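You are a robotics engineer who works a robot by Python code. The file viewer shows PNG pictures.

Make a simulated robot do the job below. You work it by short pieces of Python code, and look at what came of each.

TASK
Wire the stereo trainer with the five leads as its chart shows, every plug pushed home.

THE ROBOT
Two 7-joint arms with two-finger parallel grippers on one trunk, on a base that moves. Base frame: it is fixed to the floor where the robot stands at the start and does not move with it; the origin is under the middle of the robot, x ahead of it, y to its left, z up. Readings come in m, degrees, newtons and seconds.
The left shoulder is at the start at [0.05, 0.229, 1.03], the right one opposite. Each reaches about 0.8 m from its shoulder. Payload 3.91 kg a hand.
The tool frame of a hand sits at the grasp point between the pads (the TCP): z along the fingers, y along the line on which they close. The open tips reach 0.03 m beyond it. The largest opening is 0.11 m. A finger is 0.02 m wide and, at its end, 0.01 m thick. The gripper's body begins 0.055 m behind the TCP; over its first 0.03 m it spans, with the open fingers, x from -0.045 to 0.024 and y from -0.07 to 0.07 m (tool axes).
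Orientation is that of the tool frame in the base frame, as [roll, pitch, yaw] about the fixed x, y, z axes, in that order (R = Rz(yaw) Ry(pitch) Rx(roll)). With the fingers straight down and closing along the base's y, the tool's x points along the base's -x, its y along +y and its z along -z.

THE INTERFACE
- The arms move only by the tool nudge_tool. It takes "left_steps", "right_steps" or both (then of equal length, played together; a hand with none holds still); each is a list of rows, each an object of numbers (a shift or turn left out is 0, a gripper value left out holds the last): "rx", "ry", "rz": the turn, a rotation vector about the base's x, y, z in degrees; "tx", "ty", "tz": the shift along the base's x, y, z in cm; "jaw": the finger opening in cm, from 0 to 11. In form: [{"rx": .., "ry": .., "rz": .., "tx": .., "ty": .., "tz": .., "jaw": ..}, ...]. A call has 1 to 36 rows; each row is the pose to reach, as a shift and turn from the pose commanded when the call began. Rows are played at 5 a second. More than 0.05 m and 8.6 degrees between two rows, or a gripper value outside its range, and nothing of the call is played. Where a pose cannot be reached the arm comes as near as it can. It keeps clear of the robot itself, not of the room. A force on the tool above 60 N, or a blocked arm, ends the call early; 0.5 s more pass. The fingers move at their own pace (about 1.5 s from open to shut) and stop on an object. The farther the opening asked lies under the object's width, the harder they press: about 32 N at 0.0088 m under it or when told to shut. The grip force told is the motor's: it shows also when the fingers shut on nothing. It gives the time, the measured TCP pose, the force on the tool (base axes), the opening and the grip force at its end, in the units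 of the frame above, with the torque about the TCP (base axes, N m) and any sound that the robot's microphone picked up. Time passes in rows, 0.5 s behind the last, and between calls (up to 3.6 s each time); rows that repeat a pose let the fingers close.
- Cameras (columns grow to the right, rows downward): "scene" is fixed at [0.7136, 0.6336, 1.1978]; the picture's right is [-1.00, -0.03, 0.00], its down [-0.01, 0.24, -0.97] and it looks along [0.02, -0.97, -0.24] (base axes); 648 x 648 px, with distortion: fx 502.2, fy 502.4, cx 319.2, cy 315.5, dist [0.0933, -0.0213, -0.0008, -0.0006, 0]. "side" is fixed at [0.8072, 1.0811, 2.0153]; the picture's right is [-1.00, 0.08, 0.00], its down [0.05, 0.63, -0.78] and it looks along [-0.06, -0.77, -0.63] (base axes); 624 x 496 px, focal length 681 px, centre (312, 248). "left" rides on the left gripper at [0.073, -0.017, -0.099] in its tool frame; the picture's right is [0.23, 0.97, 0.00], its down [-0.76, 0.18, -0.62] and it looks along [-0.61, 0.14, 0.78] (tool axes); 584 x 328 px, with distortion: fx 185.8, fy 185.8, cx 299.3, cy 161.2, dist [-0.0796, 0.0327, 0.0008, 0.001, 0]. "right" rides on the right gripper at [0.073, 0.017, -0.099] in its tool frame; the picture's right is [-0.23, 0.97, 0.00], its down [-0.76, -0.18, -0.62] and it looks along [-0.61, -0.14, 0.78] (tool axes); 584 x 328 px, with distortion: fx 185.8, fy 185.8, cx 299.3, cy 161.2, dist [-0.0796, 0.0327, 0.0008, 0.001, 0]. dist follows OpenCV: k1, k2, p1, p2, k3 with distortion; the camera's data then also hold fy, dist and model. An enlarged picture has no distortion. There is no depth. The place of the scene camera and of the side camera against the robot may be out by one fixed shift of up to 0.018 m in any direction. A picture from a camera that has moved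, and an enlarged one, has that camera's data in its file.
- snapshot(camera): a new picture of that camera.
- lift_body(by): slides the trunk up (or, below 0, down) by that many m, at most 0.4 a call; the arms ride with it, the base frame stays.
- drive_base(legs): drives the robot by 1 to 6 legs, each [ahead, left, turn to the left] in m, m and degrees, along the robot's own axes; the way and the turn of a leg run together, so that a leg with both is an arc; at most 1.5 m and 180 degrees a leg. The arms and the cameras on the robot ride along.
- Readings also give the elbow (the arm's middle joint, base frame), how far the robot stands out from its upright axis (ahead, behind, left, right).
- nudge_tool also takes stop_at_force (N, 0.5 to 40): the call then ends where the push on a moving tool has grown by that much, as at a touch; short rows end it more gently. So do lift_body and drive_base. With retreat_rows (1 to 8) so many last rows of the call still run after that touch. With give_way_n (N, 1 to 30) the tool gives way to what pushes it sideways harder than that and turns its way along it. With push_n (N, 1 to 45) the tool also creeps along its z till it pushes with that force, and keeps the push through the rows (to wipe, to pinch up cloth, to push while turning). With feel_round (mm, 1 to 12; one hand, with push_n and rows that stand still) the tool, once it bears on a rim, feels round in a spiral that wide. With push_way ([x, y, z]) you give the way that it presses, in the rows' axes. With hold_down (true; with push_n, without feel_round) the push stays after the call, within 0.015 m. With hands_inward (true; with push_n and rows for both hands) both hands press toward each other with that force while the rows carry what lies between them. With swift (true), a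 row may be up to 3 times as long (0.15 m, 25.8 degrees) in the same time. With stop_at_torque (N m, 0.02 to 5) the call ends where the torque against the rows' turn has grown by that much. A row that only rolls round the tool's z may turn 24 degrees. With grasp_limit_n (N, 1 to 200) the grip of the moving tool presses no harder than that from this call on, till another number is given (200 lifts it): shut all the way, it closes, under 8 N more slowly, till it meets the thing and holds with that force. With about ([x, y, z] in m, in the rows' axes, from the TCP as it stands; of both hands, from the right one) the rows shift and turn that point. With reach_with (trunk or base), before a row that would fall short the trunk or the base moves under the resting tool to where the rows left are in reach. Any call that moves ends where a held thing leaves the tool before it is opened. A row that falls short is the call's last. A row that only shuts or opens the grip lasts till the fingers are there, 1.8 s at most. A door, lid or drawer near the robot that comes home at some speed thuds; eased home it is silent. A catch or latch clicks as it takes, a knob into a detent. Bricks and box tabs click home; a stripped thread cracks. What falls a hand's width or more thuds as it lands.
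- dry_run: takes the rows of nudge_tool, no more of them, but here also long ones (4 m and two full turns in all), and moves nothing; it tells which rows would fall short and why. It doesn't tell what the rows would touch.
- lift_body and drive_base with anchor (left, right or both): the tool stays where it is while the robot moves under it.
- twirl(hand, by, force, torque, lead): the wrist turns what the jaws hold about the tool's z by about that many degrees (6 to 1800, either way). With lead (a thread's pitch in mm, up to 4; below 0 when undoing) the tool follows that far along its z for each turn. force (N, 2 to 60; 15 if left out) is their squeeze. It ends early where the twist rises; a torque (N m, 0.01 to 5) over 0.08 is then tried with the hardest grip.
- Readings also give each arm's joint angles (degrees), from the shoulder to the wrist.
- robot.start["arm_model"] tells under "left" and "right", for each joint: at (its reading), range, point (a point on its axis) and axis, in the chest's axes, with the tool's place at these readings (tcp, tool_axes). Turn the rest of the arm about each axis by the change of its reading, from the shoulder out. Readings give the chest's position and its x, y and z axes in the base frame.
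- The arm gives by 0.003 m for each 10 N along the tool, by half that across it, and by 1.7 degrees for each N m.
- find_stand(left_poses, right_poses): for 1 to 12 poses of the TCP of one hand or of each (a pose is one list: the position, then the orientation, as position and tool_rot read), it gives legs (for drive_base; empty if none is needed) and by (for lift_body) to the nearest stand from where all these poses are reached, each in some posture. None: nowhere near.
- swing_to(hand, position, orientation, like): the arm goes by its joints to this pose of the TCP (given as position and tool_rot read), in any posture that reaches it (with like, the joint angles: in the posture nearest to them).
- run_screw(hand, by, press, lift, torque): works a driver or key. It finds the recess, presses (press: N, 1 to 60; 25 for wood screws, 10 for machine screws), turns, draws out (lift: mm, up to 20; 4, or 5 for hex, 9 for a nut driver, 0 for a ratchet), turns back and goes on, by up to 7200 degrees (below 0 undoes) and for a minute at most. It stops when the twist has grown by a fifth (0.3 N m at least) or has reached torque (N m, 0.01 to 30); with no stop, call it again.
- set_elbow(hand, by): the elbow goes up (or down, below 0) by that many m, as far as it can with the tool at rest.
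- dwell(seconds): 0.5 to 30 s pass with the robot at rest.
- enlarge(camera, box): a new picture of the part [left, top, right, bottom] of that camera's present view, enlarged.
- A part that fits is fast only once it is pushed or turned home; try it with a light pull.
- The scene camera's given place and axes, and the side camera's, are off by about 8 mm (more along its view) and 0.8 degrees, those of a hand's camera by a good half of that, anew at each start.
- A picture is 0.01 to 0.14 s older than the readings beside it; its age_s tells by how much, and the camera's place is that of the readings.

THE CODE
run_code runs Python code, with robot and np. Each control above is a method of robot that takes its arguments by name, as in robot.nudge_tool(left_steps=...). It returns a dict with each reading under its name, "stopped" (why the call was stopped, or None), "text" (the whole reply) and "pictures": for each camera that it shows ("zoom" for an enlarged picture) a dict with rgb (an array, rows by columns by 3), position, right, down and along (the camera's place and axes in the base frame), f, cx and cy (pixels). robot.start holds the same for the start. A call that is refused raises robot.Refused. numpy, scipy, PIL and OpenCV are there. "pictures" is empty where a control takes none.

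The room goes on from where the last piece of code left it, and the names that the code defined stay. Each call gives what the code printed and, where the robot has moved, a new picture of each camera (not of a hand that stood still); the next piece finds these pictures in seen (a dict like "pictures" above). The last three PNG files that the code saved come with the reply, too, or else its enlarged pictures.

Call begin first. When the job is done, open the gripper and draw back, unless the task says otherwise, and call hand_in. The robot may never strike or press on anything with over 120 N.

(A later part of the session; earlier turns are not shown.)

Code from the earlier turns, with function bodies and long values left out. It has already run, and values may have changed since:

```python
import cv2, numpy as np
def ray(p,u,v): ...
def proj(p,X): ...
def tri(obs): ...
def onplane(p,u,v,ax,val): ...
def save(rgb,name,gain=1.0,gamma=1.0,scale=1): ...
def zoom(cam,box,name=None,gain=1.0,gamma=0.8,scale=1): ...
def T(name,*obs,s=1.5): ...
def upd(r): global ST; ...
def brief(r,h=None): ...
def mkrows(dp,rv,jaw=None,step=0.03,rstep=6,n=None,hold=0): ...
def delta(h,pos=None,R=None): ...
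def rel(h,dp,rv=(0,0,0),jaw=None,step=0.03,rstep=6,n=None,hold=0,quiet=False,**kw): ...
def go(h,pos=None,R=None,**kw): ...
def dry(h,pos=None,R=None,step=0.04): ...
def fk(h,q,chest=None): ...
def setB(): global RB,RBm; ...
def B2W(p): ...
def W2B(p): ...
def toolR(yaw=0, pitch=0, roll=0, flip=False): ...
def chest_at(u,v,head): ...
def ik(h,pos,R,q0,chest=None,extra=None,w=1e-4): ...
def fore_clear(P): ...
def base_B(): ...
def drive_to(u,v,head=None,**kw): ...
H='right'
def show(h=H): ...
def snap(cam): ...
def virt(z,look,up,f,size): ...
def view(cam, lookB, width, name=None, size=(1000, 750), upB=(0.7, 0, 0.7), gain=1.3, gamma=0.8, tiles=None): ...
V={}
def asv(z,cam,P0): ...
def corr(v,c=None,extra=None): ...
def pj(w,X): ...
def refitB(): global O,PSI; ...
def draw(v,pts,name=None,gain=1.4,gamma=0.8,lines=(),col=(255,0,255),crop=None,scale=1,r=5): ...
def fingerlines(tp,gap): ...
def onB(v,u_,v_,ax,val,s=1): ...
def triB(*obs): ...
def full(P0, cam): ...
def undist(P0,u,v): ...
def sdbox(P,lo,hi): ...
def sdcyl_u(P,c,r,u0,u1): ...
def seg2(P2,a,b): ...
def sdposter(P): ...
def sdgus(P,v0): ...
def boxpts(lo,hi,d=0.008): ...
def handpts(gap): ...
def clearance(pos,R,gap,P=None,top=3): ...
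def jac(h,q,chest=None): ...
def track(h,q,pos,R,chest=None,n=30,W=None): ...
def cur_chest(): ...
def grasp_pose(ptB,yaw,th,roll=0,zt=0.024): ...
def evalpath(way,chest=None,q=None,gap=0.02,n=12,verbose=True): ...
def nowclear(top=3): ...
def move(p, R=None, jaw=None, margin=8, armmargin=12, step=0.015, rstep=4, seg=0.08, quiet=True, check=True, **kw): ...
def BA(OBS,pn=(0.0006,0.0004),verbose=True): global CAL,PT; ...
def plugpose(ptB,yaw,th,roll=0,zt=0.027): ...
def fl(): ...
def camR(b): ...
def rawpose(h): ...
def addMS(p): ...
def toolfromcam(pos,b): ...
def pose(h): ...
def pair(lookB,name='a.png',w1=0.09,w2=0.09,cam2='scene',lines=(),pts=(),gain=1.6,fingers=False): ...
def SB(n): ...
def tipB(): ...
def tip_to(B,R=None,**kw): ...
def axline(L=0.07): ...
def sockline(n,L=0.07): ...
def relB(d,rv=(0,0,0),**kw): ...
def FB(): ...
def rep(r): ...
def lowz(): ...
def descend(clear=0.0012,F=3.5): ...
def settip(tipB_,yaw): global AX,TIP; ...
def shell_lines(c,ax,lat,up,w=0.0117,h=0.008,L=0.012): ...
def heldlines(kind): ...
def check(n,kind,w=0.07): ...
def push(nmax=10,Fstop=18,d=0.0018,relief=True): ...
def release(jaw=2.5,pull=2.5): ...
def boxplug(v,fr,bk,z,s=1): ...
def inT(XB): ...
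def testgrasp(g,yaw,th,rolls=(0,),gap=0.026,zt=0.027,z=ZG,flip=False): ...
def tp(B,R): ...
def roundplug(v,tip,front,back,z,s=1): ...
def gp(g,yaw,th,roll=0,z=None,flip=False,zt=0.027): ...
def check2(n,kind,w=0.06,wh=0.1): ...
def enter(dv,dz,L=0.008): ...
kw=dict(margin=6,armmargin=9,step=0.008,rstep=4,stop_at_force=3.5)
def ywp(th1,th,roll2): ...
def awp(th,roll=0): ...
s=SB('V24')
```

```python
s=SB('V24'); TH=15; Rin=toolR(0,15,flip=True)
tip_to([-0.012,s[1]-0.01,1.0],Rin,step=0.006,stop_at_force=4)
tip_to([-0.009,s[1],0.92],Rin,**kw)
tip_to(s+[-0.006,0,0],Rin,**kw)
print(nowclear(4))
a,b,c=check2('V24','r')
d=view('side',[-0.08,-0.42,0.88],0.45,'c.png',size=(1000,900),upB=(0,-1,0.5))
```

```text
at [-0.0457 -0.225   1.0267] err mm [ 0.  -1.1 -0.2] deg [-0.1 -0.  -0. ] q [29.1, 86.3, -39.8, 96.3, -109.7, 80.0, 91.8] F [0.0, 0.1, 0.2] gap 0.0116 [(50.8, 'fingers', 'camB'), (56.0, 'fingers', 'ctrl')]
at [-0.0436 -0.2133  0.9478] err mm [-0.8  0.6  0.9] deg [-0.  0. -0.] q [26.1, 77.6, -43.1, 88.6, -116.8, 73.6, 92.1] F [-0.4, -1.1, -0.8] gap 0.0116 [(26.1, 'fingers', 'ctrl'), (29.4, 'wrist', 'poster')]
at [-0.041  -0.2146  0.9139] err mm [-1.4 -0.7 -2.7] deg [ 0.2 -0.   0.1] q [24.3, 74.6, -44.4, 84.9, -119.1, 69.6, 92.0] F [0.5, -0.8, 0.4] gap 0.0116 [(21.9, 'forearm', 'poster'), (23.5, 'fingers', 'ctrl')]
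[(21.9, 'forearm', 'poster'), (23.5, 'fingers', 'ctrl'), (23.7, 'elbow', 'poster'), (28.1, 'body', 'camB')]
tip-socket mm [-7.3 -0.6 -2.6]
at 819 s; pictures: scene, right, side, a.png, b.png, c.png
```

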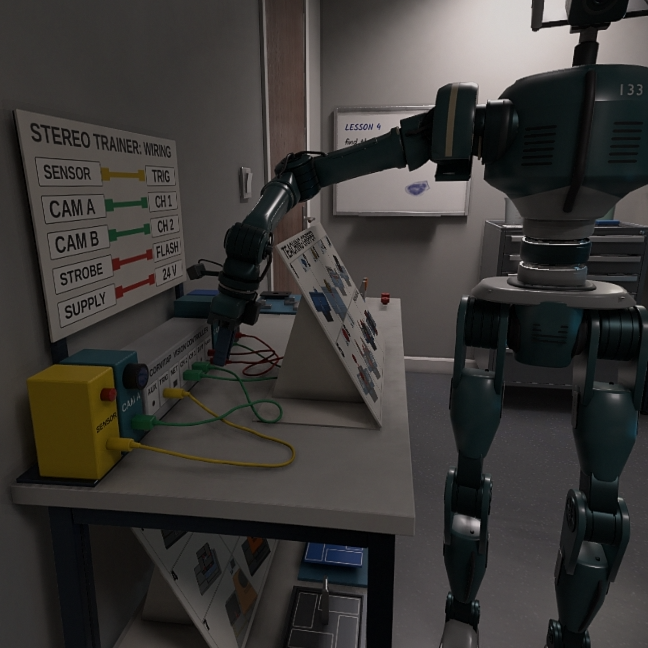

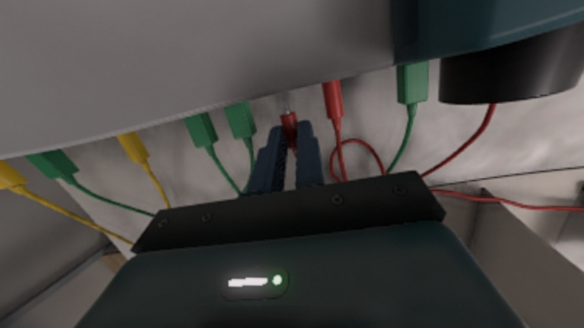

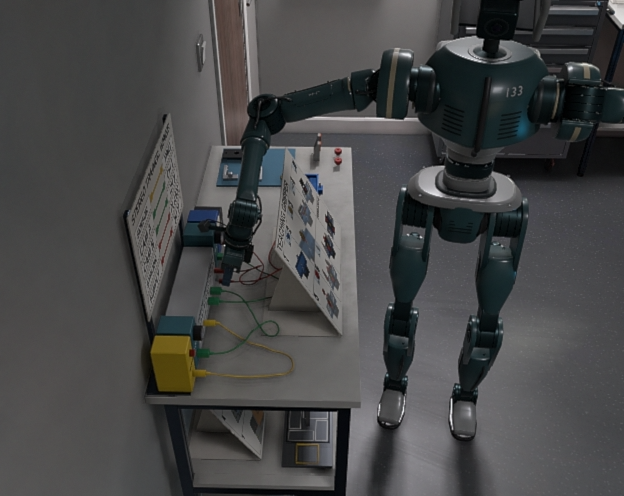

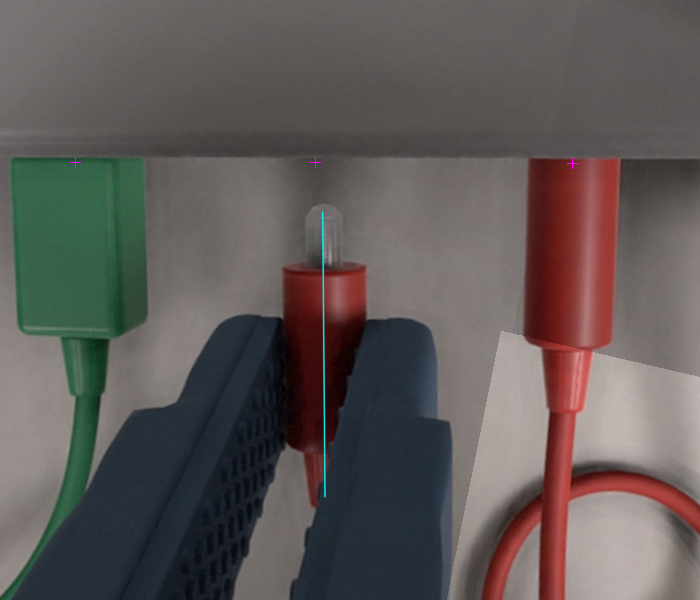

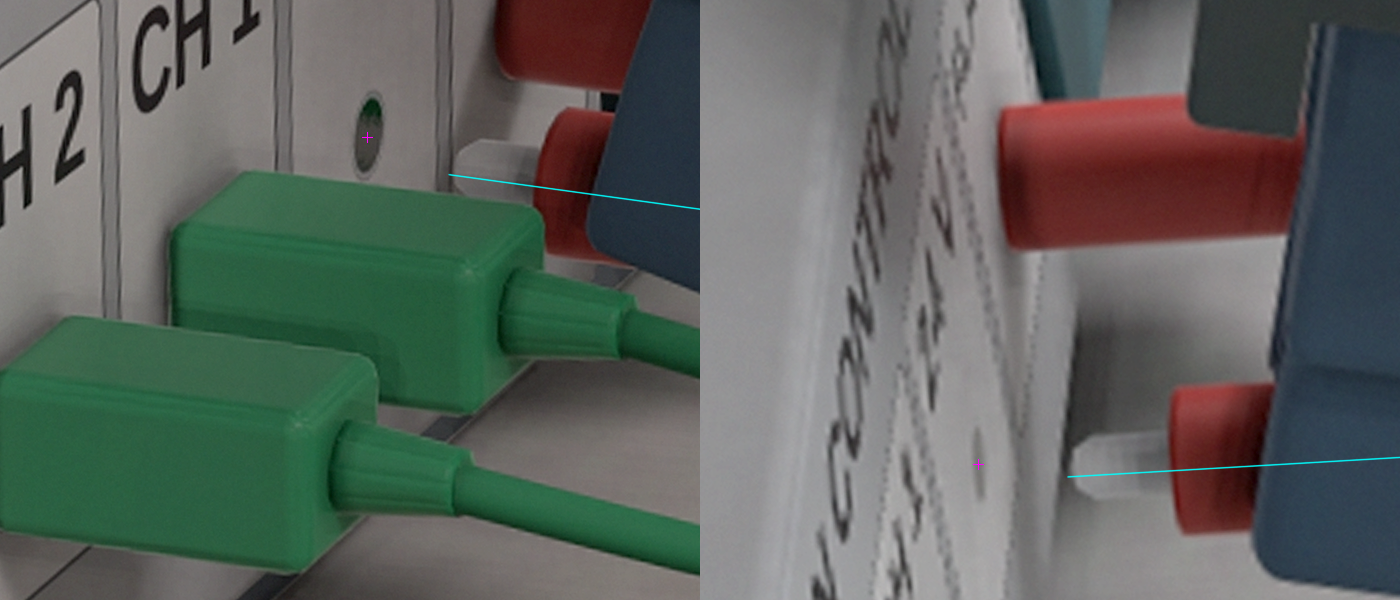

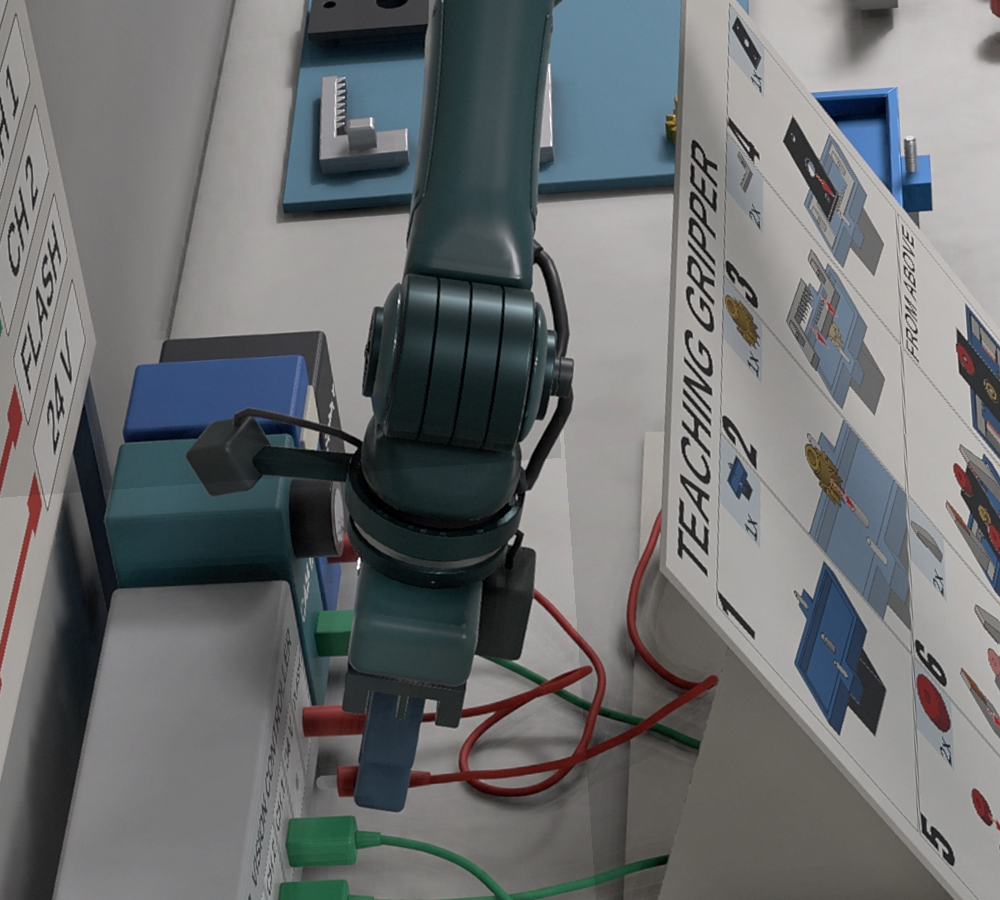

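```python
r=relB([0.002,0.0009,0.0017],n=2,hold=2,quiet=True); rep(r)
a,b,c=check2('V24','r')
```

```text
tip [-0.0052 -0.2134  0.8896] F [-0.1  0.1 -0.4] gap 0.0116 []
tip-socket mm [-5.3  0.5 -0. ]
at 820 s; pictures: scene, right, side, a.png, b.png
```

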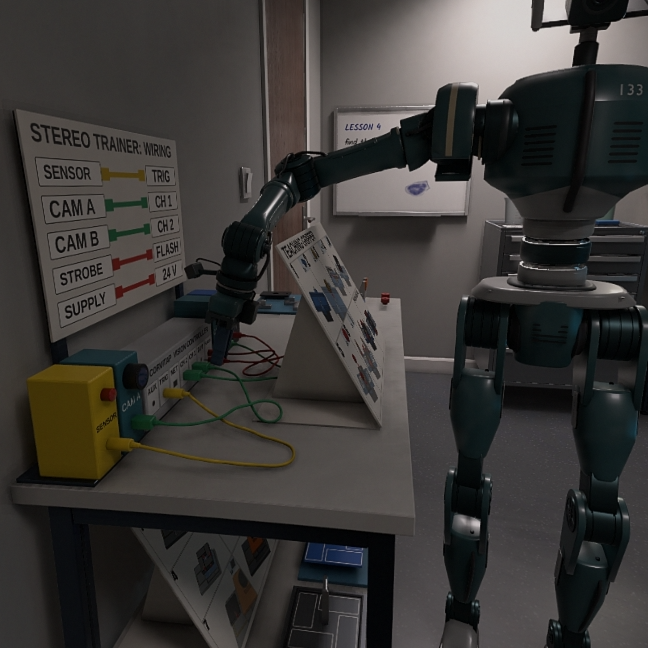

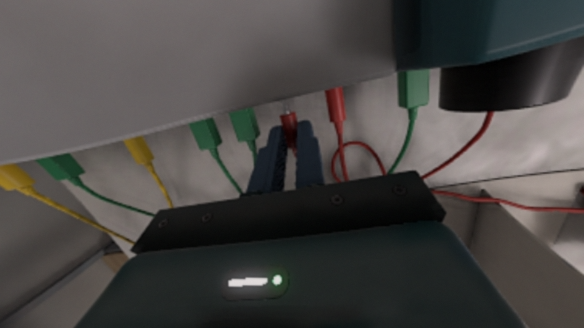

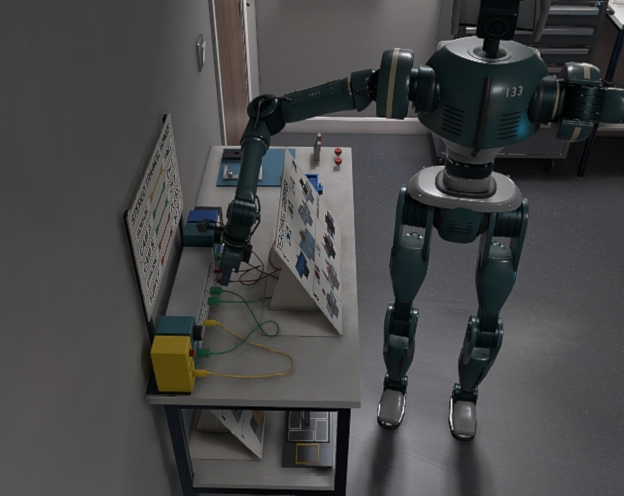

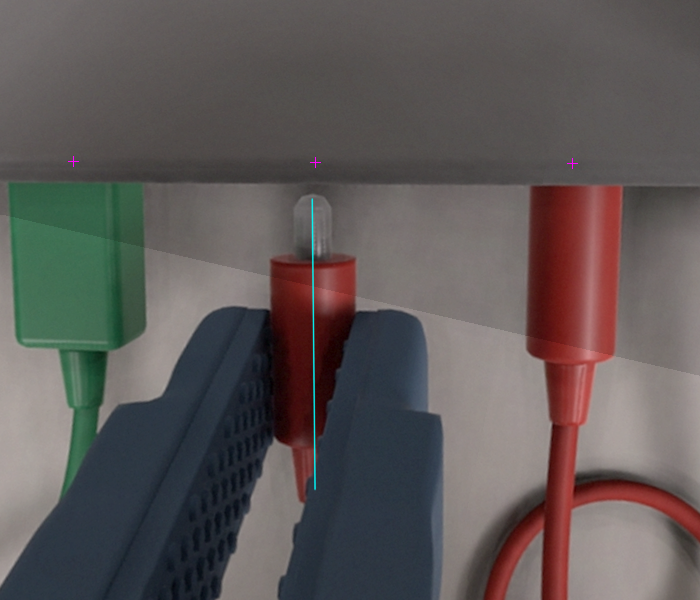

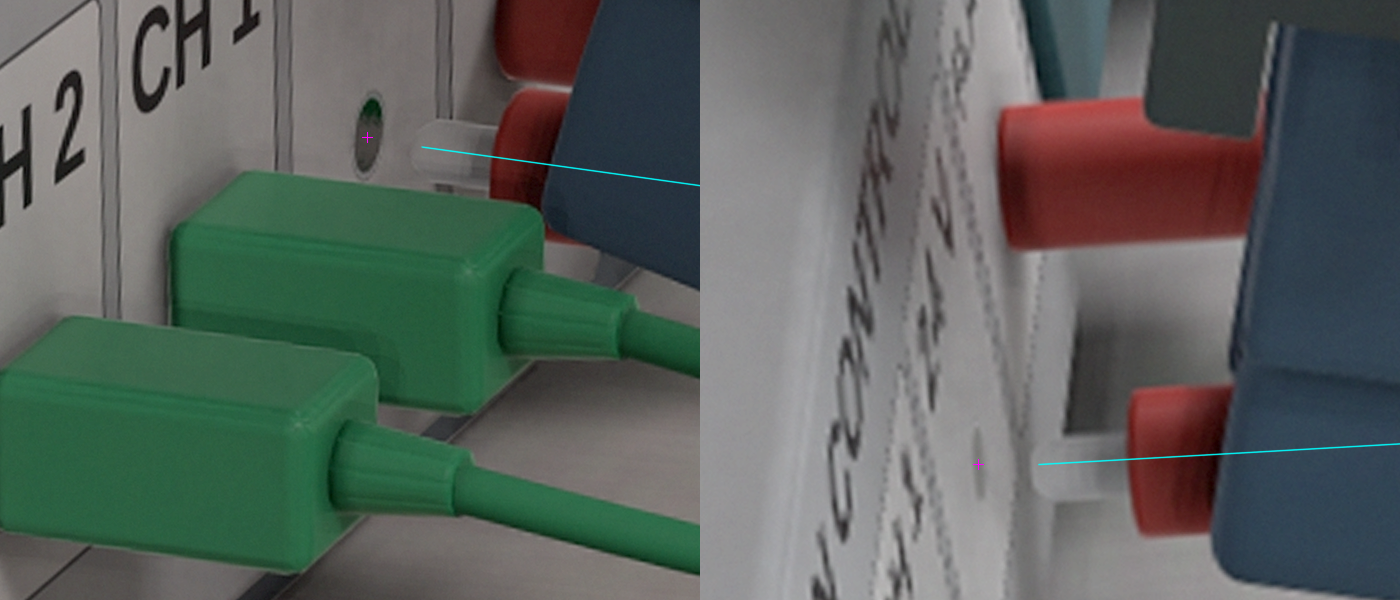

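```python
enter(-0.0003,0.0003,L=0.008)
a,b,c=check2('V24','r')
```

```text
tip [-0.006  -0.2139  0.8903] F [ 0.4 -0.6  0.1] gap 0.0116 []
tip [ 0.0009 -0.2131  0.8898] F [-1.3 -0.8  0.2] gap 0.0116 []
tip-socket mm [0.8 0.8 0.2]
at 823 s; pictures: scene, right, side, a.png, b.png
```

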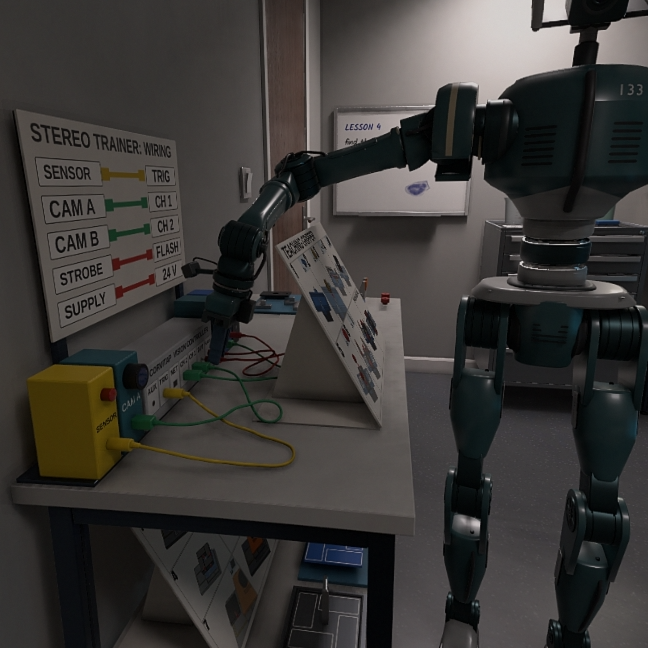

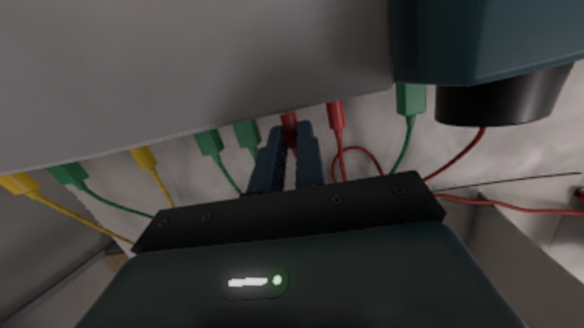

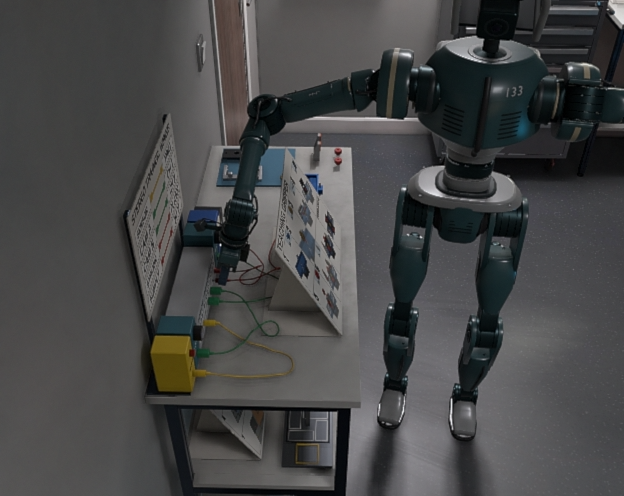

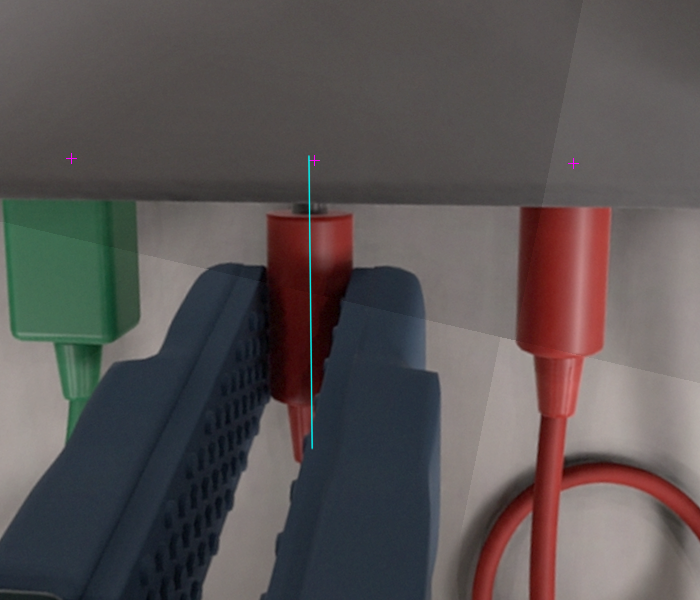

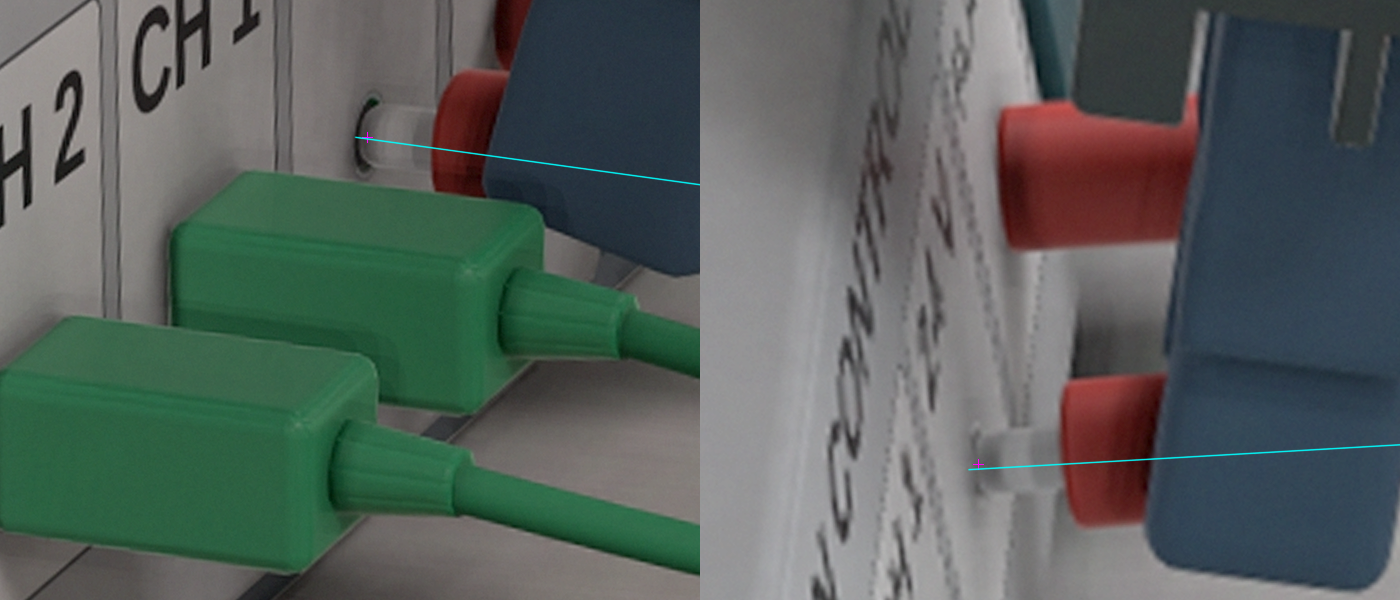

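```python
sn=push(14,d=0.002); print(sn, nowclear(3))
a,b,c=check2('V24','r')
```

```text
tip [ 0.0014 -0.2134  0.8908] F [-3.5 -2.6  0.4] gap 0.0116 []
tip [ 0.0038 -0.2144  0.891 ] F [-5.4 -2.1  0.1] gap 0.0116 []
tip [ 0.0045 -0.2134  0.8906] F [-8.4 -3.4  2.2] gap 0.0116 []
tip [ 0.0047 -0.214   0.8898] F [-9.4 -2.2  0.9] gap 0.0116 []
tip [ 0.008  -0.213   0.8905] F [-10.1  -1.7  -0.3] gap 0.0116 []
tip [ 0.0095 -0.2136  0.8896] F [-9.9 -2.1  0.2] gap 0.0116 ['heard: snap']
tip [ 0.0095 -0.2143  0.8894] F [-14.5  -3.8   0.8] gap 0.0116 []
tip [ 0.0098 -0.2137  0.8908] F [-18.5  -4.1   1.7] gap 0.0116 []
True [(6.5, 'fingers', 'ctrl'), (16.2, 'body', 'camB'), (21.2, 'elbow', 'poster')]
tip-socket mm [9.7 0.1 1.2]
at 830 s; pictures: scene, right, side, a.png, b.png
```

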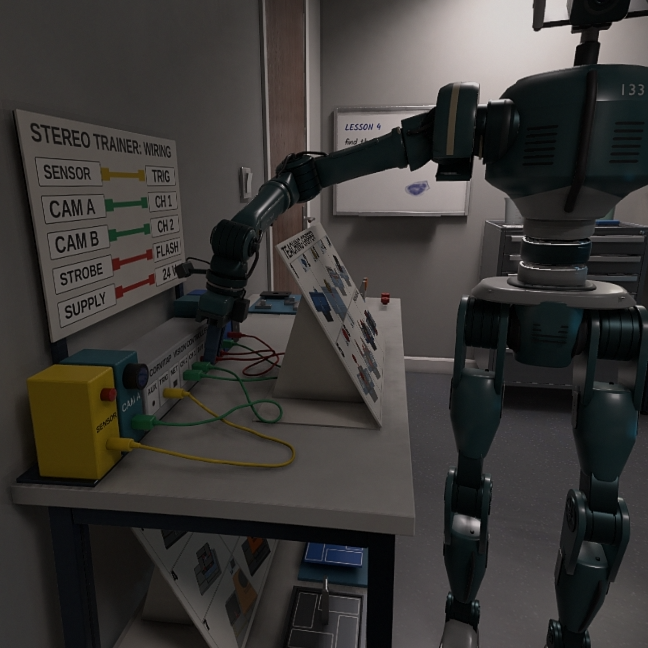

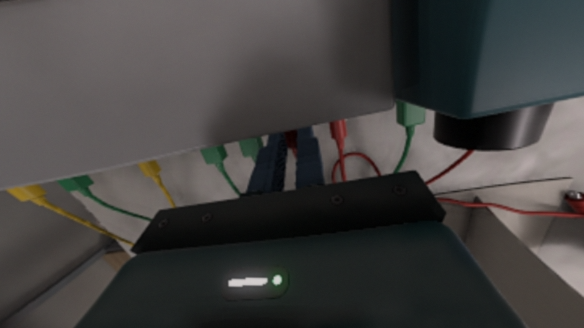

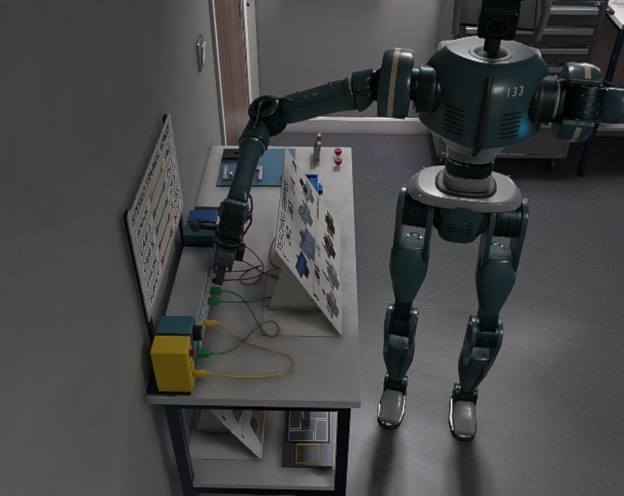

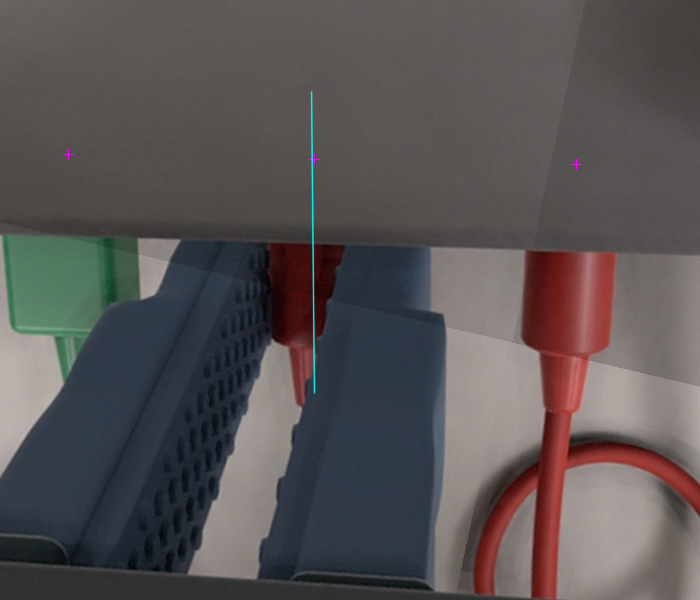

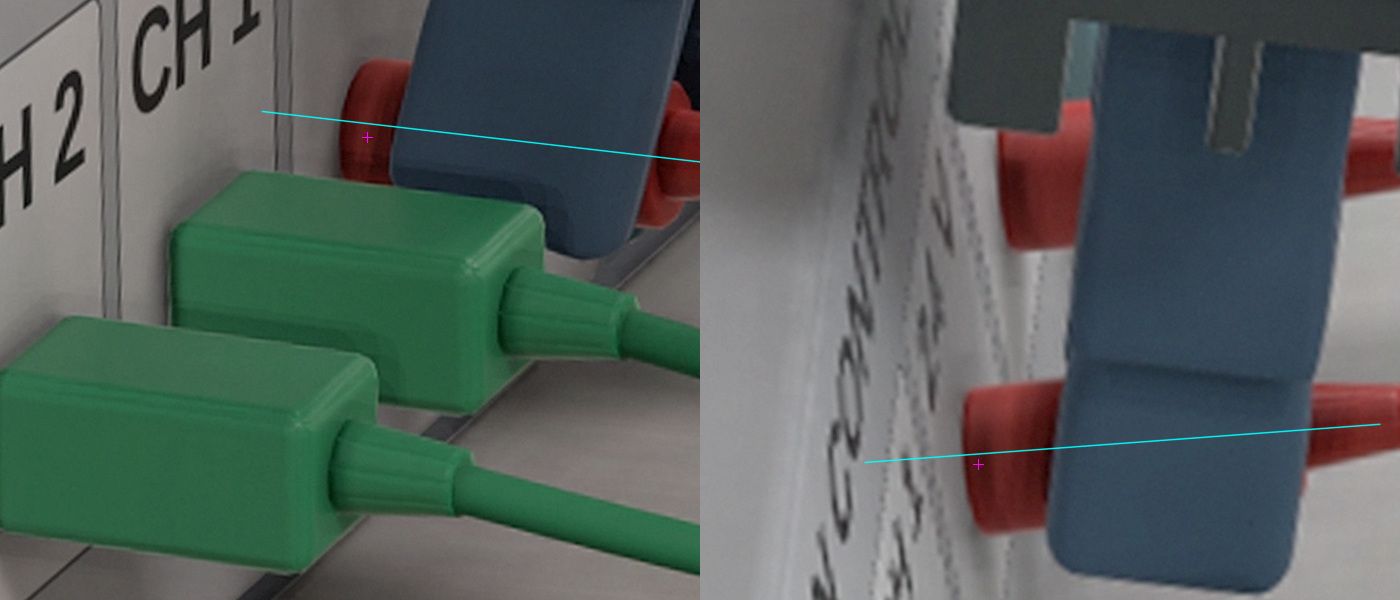

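```python
release(2.1)
p,R=pose(H); move(p+RBm@[-0.010,0,0.028],R,margin=0,step=0.008,stop_at_force=4)
move(B2W([-0.045,-0.22,1.04]),toolR(0,10,flip=True),margin=8)
move(B2W([-0.06,-0.36,1.12]),toolR(60,0,flip=True),margin=8)
drive_to(-0.664,-0.62)
move(B2W([-0.07,-0.50,1.05]),toolR(110,0,flip=True),margin=8,jaw=4)
a=view('right',[-0.15,-0.49,0.856],0.25,'a.png',size=(1100,900),upB=(1,0,0)); V['L1']=a
b=view('scene',[-0.06,-0.27,0.88],0.25,'b.png',size=(1100,800),upB=(0,0,1))
```

```text
tip [ 0.0094 -0.2142  0.8909] F [-9.6 -2.5  0. ] gap 0.0116 []
tip [ 0.0099 -0.2138  0.8899] F [ 1.   1.9 -1.2] gap 0.0116 []
tip [ 0.0099 -0.2139  0.8899] F [ 2.   1.5 -0.7] gap 0.0116 []
tip [ 0.0098 -0.2141  0.8903] F [4.1 1.  0.5] gap 0.0116 []
moved under pull mm -0.0
tip [ 0.0088 -0.2138  0.8902] F [1.2 1.8 0.1] gap 0.0116 []
tip [ 0.0097 -0.2142  0.8905] F [-0.  -0.6  0.6] gap 0.0215 []
at [-0.0327 -0.2148  0.946 ] err mm [ 1.5 -0.4  0.8] deg [-0.  0.  0.] q [25.4, 77.8, -42.7, 86.8, -116.4, 72.0, 90.4] F [0.4, 0.5, 0.8] gap 0.0215 [(15.1, 'fingers', 'ctrl'), (33.3, 'body', 'camB')]
at [-0.0441 -0.22    1.0395] err mm [ 0.9  0.  -0.5] deg [-0.3 -0.1 -0.1] q [30.6, 85.1, -37.1, 92.5, -104.7, 83.5, 87.0] F [-0.1, 0.6, 0.4] gap 0.0215 [(43.7, 'camera', 'chart'), (56.4, 'fingers', 'camB')]
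at [-0.0598 -0.3622  1.1191] err mm [ 0.2 -2.2 -0.9] deg [ 0.3  0.1 -0.4] q [38.3, 121.4, -57.9, 107.5, -69.9, 69.3, 10.5] F [0.7, -0.2, 0.0] gap 0.0215 [(62.7, 'camera', 'chart'), (74.0, 'body', 'poster')]
base [-0.666 -0.622 80.137] stopped None
at [-0.0702 -0.5006  1.0503] err mm [-0.2 -0.6  0.3] deg [ 0.2 -0.1  0. ] q [41.5, 119.4, -71.9, 110.7, -76.7, 58.6, -38.4] F [-0.3, 0.6, -0.2] gap 0.0405 [(40.1, 'body', 'poster'), (66.0, 'fingers', 'poster')]
at 851 s; pictures: scene, right, left, side, a.png, b.png
```

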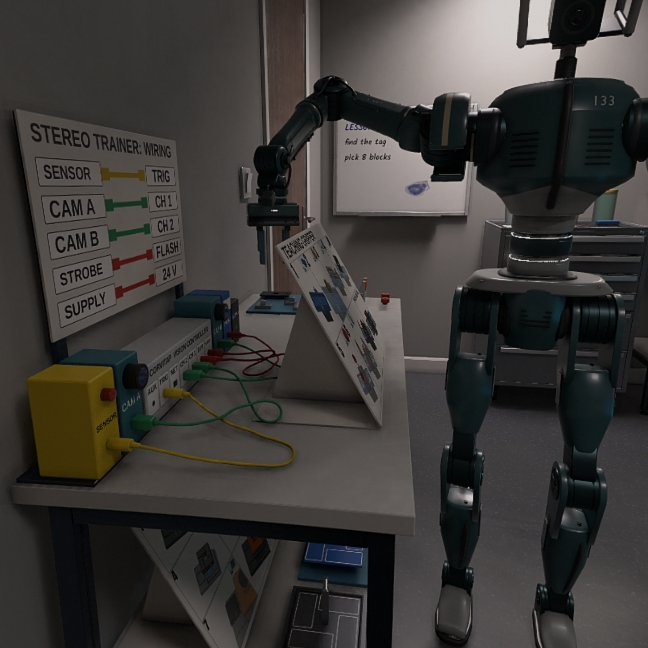

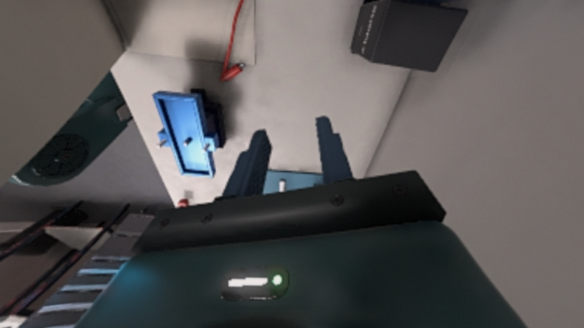

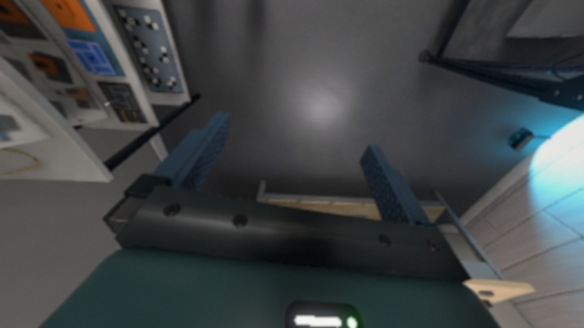

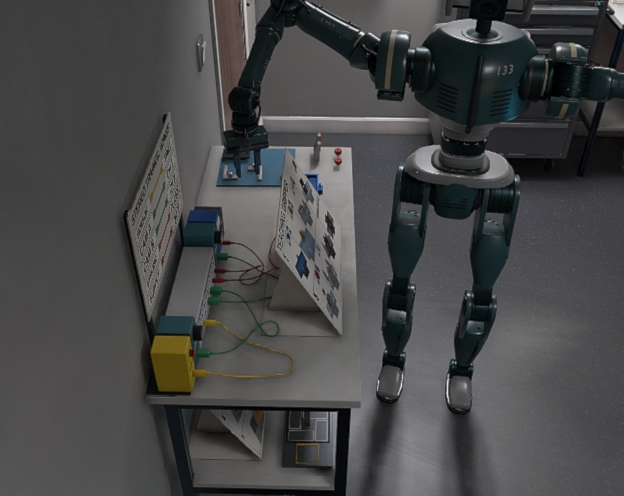

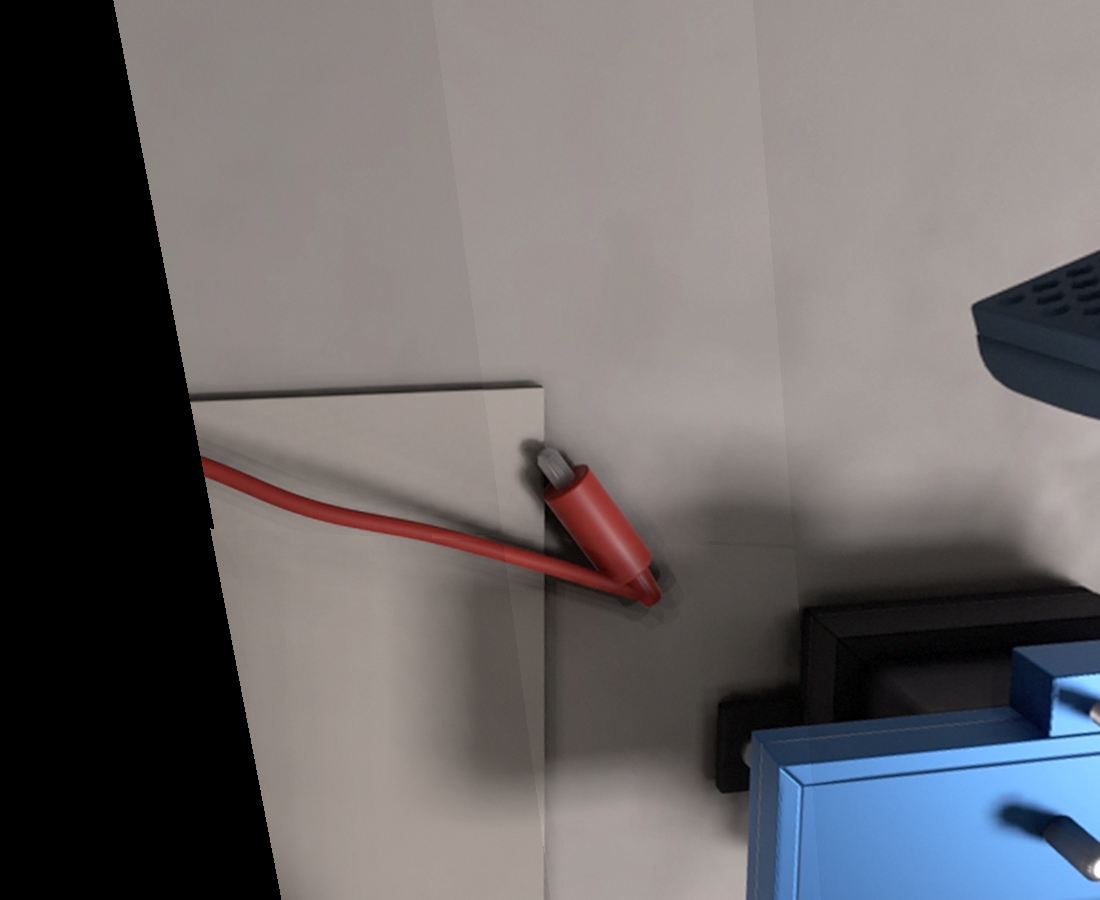

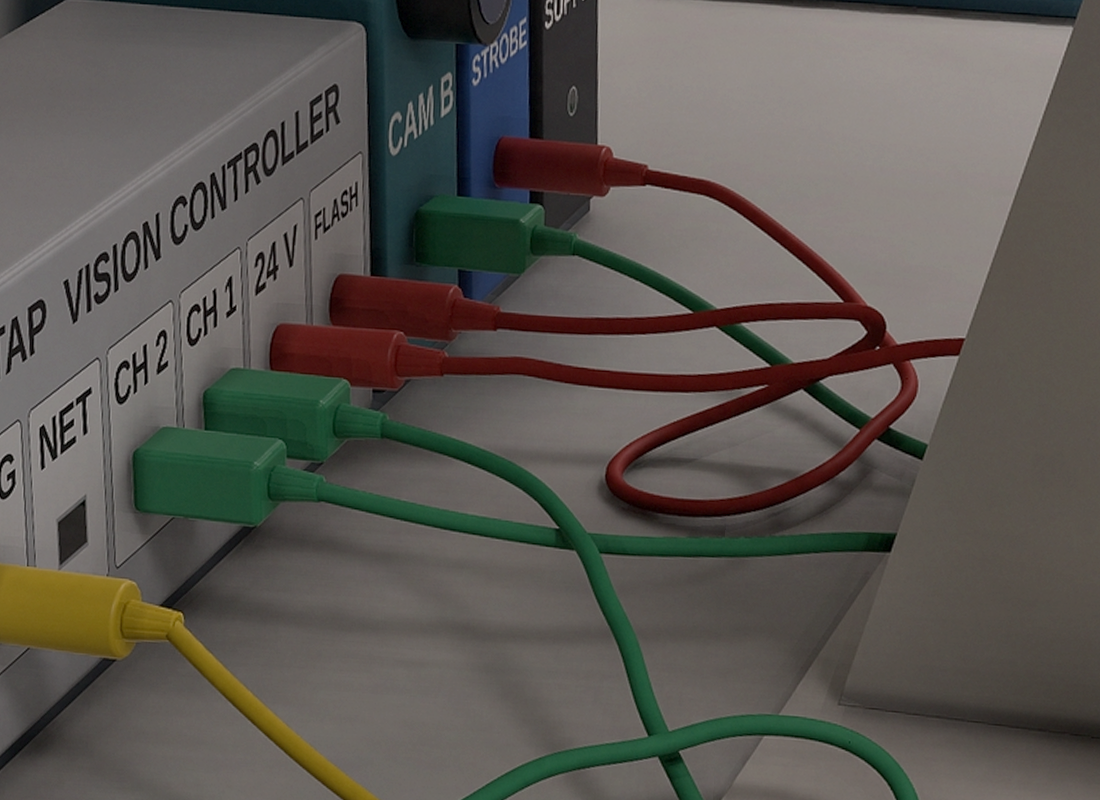

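```python
move(B2W([-0.075,-0.44,1.02]),toolR(90,0,flip=True),margin=8,jaw=7)
a=view('right',[-0.15,-0.44,0.86],0.2,'a.png',size=(1100,800),upB=(1,0,0)); V['L2']=a
move(B2W([-0.07,-0.47,1.02]),toolR(20,0,flip=True),margin=8,jaw=7)
b=view('right',[-0.15,-0.44,0.86],0.2,'b.png',size=(1100,800),upB=(1,0,0)); V['L3']=b
print(W2B(a['position']),W2B(b['position']))
```

```text
at [-0.0752 -0.4385  1.019 ] err mm [-0.2  1.5 -1. ] deg [-0.1  0.1 -0.3] q [36.8, 106.8, -64.0, 105.1, -82.7, 61.9, -9.5] F [0.2, -0.4, -0.2] gap 0.0697 [(38.9, 'body', 'poster'), (44.9, 'fingers', 'strobe')]
at [-0.0695 -0.4706  1.0212] err mm [ 0.5 -0.6  1.2] deg [0.2 0.  0.1] q [34.5, 112.7, -67.3, 107.3, -78.8, 56.1, 55.6] F [0.1, 0.0, 0.0] gap 0.0697 [(45.5, 'body', 'poster'), (68.2, 'wrist', 'poster')]
[-0.0575 -0.3658  1.118 ] [ 0.0049 -0.4621  1.1203]
at 857 s; pictures: scene, right, side, a.png, b.png
```

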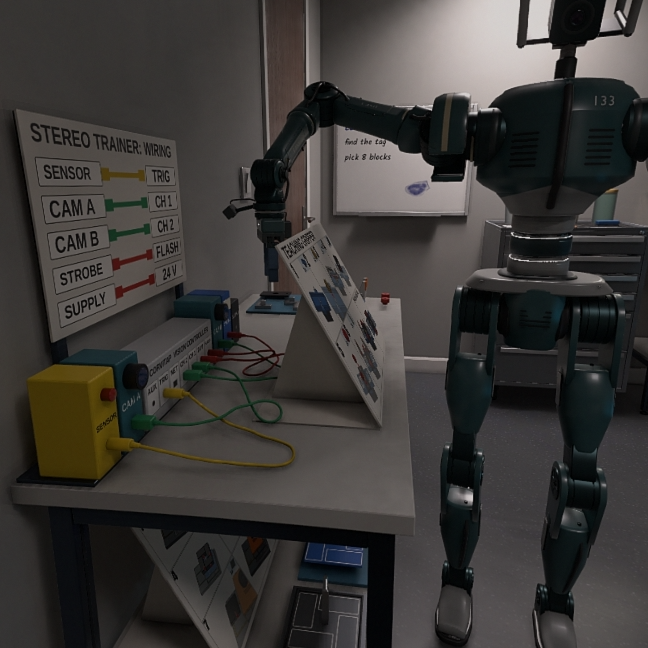

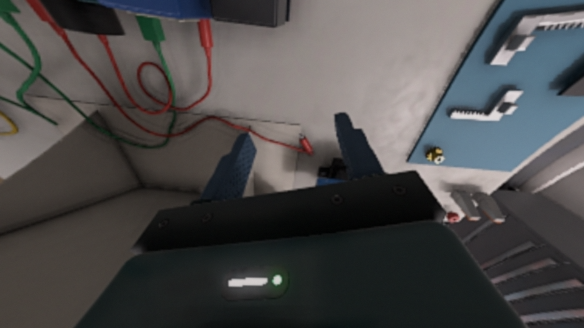

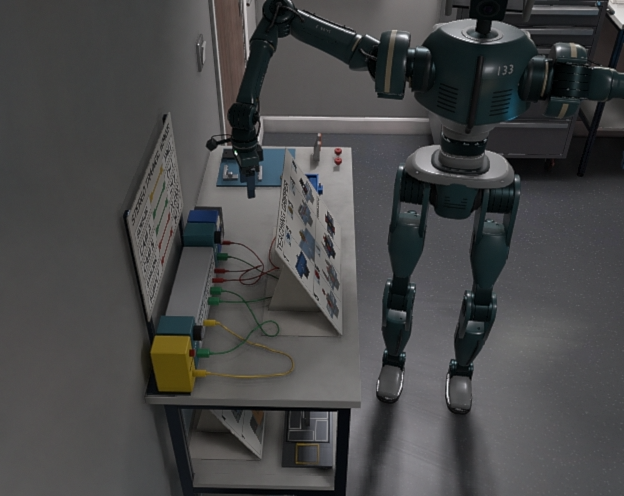

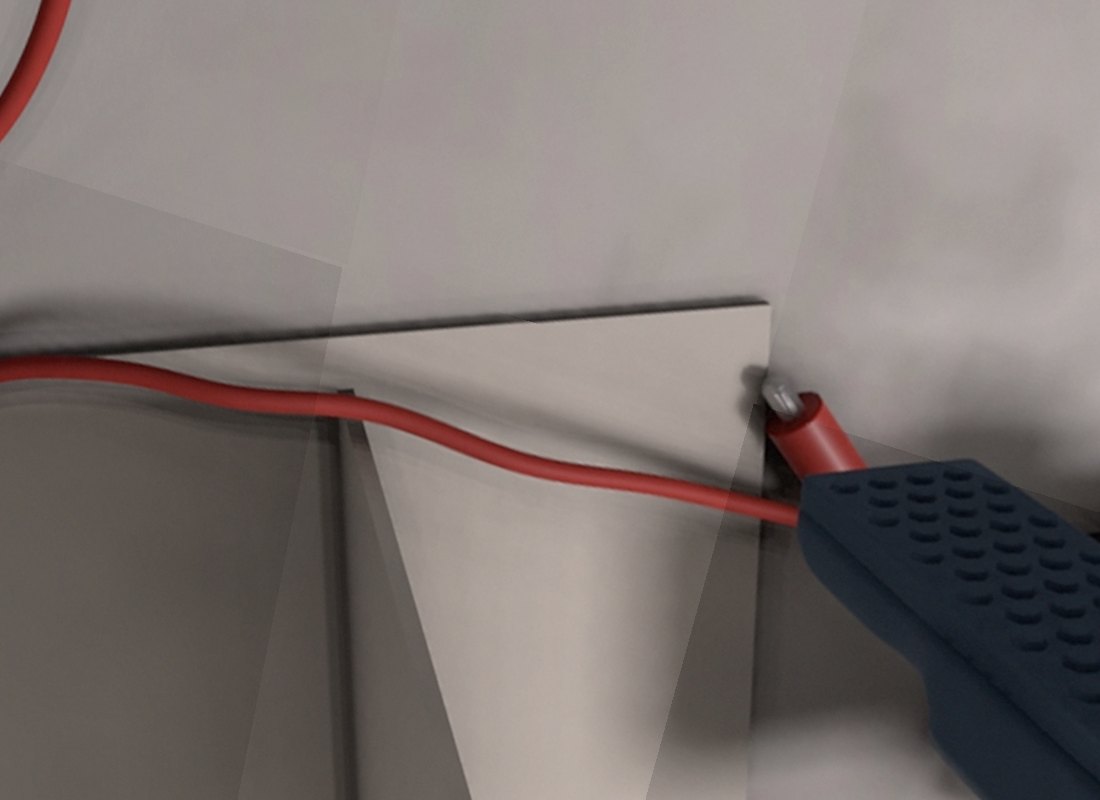

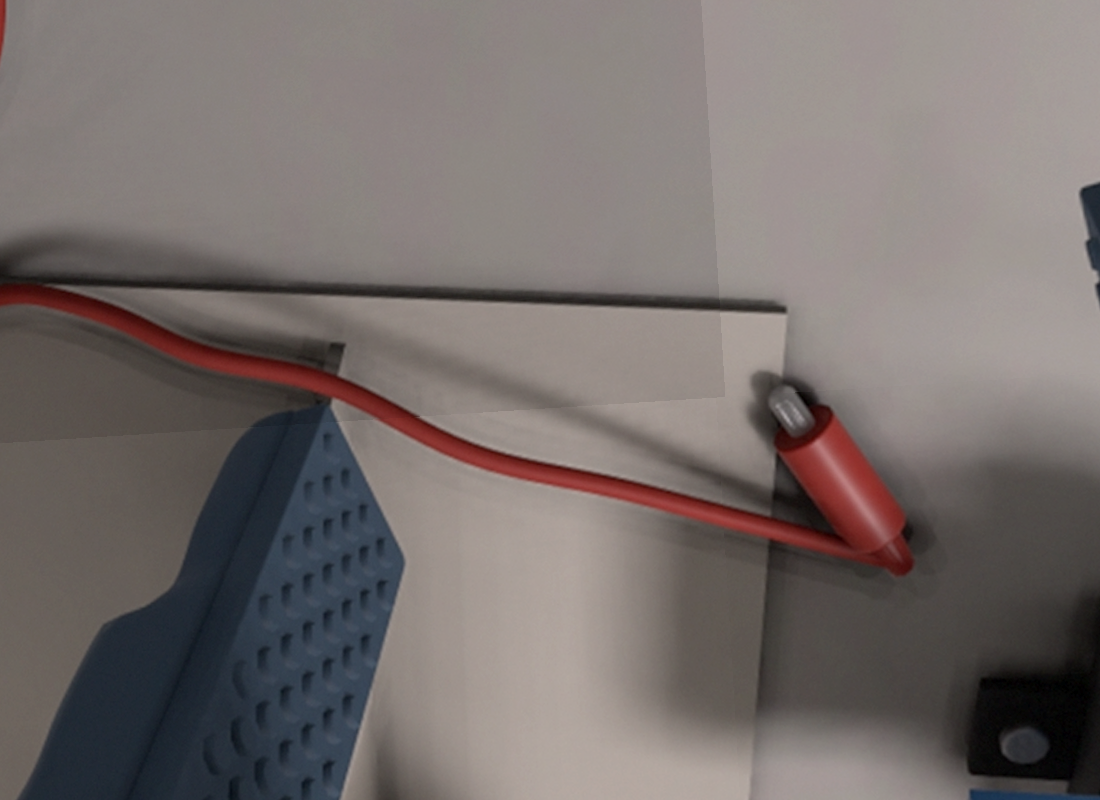

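```python
def redcurve(v,x0,x1,y0=250,y1=620):
    im=v['rgb'].astype(float); m=(im[...,0]>1.6*im[...,1])&(im[...,0]>40)
    out=[]
    for x in range(x0,x1,5):
        ys=np.nonzero(m[y0:y1,x])[0]
        if 5<len(ys)<40: out.append((x,y0+ys.mean()))
    return np.array(out)
ca=redcurve(a,10,740); cb=redcurve(b,10,760)
for x,y in ca[::10]:
    best=[]
    for z in np.arange(0.85,0.92,0.0005):
        P=onB(a,x,y,2,z); q=pj(corr(b),B2W(P)); best.append((abs(np.interp(q[0],cb[:,0],cb[:,1])-q[1]),z,P))
    e,z,P=min(best,key=lambda t:t[0]); print(x,P,round(e,1))
print(triB((a,772,382),(b,781,393)), triB((V['L1'],545,452),(b,781,393)), triB((V['L1'],652,600),(b,903,567)))
print('tray corner',triB((V['L1'],752,735),(b,970,792)))
```

```text
10.0 [-0.1347 -0.3442  0.855 ] 0.2
60.0 [-0.1335 -0.3526  0.8595] 0.1
110.0 [-0.1339 -0.3607  0.8625] 0.3
160.0 [-0.1349 -0.3687  0.866 ] 0.1
210.0 [-0.1373 -0.3767  0.868 ] 0.5
260.0 [-0.1389 -0.3848  0.869 ] 0.3
310.0 [-0.1405 -0.3933  0.8685] 0.3
360.0 [-0.1424 -0.4019  0.8685] 0.4
410.0 [-0.1451 -0.4104  0.87  ] 0.2
460.0 [-0.1493 -0.419   0.871 ] 0.1
510.0 [-0.1536 -0.428   0.8715] 0.3
560.0 [-0.1576 -0.4377  0.87  ] 0.2
610.0 [-0.1609 -0.448   0.868 ] 0.1
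660.0 [-0.1644 -0.4586  0.866 ] 0.1
710.0 [-0.1686 -0.4697  0.864 ] 0.1
(array([-0.1498, -0.4859,  0.8534]), [0.6, 0.6]) (array([-0.149 , -0.4858,  0.8538]), [0.2, 0.2]) (array([-0.1878, -0.5124,  0.8534]), [0.3, 0.3])
tray corner (array([-0.203 , -0.5217,  0.8995]), [0.3, 0.3])
at 857 s; pictures: none, as the robot has not moved
```

```python
gc=np.array([-0.1605,-0.447,0.868])
for yaw,th in((-100,-8),(-100,-14),(-90,-8)):
    testgrasp(gc,yaw,th,rolls=(-18,-25),z=0.866,gap=0.018,zt=0.027)
```

```text
-100 -8 -18 err 0.000 [ 39.  98. -90. 102. -64.  33. -17.] [(14.6, 'body', 'parts'), (26.0, 'body', 'gusF'), (29.5, 'fingers', 'gusF')]
-100 -8 -25 err 0.000 [ 44.  96. -96.  96. -48.  38. -32.] [(16.3, 'body', 'parts'), (28.1, 'body', 'gusF'), (29.7, 'fingers', 'gusF')]
-100 -14 -18 err 0.000 [ 43. 100. -97. 104. -58.  25. -24.] [(6.0, 'body', 'parts'), (29.5, 'fingers', 'gusF'), (34.7, 'wrist', 'poster')]
-100 -14 -25 err 0.000 [  52.   99. -106.   98.  -41.   31.  -40.] [(6.7, 'body', 'parts'), (29.6, 'fingers', 'gusF'), (36.9, 'body', 'gusF')]
-90 -8 -18 err 0.000 [ 39.  96. -88. 100. -63.  38. -27.] [(15.4, 'body', 'parts'), (30.6, 'body', 'gusF'), (32.7, 'fingers', 'gusF')]
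-90 -8 -25 err 0.000 [ 43.  94. -92.  94. -50.  44. -38.] [(19.0, 'body', 'parts'), (30.6, 'body', 'gusF'), (32.7, 'fingers', 'gusF')]
at 857 s; pictures: none, as the robot has not moved
```

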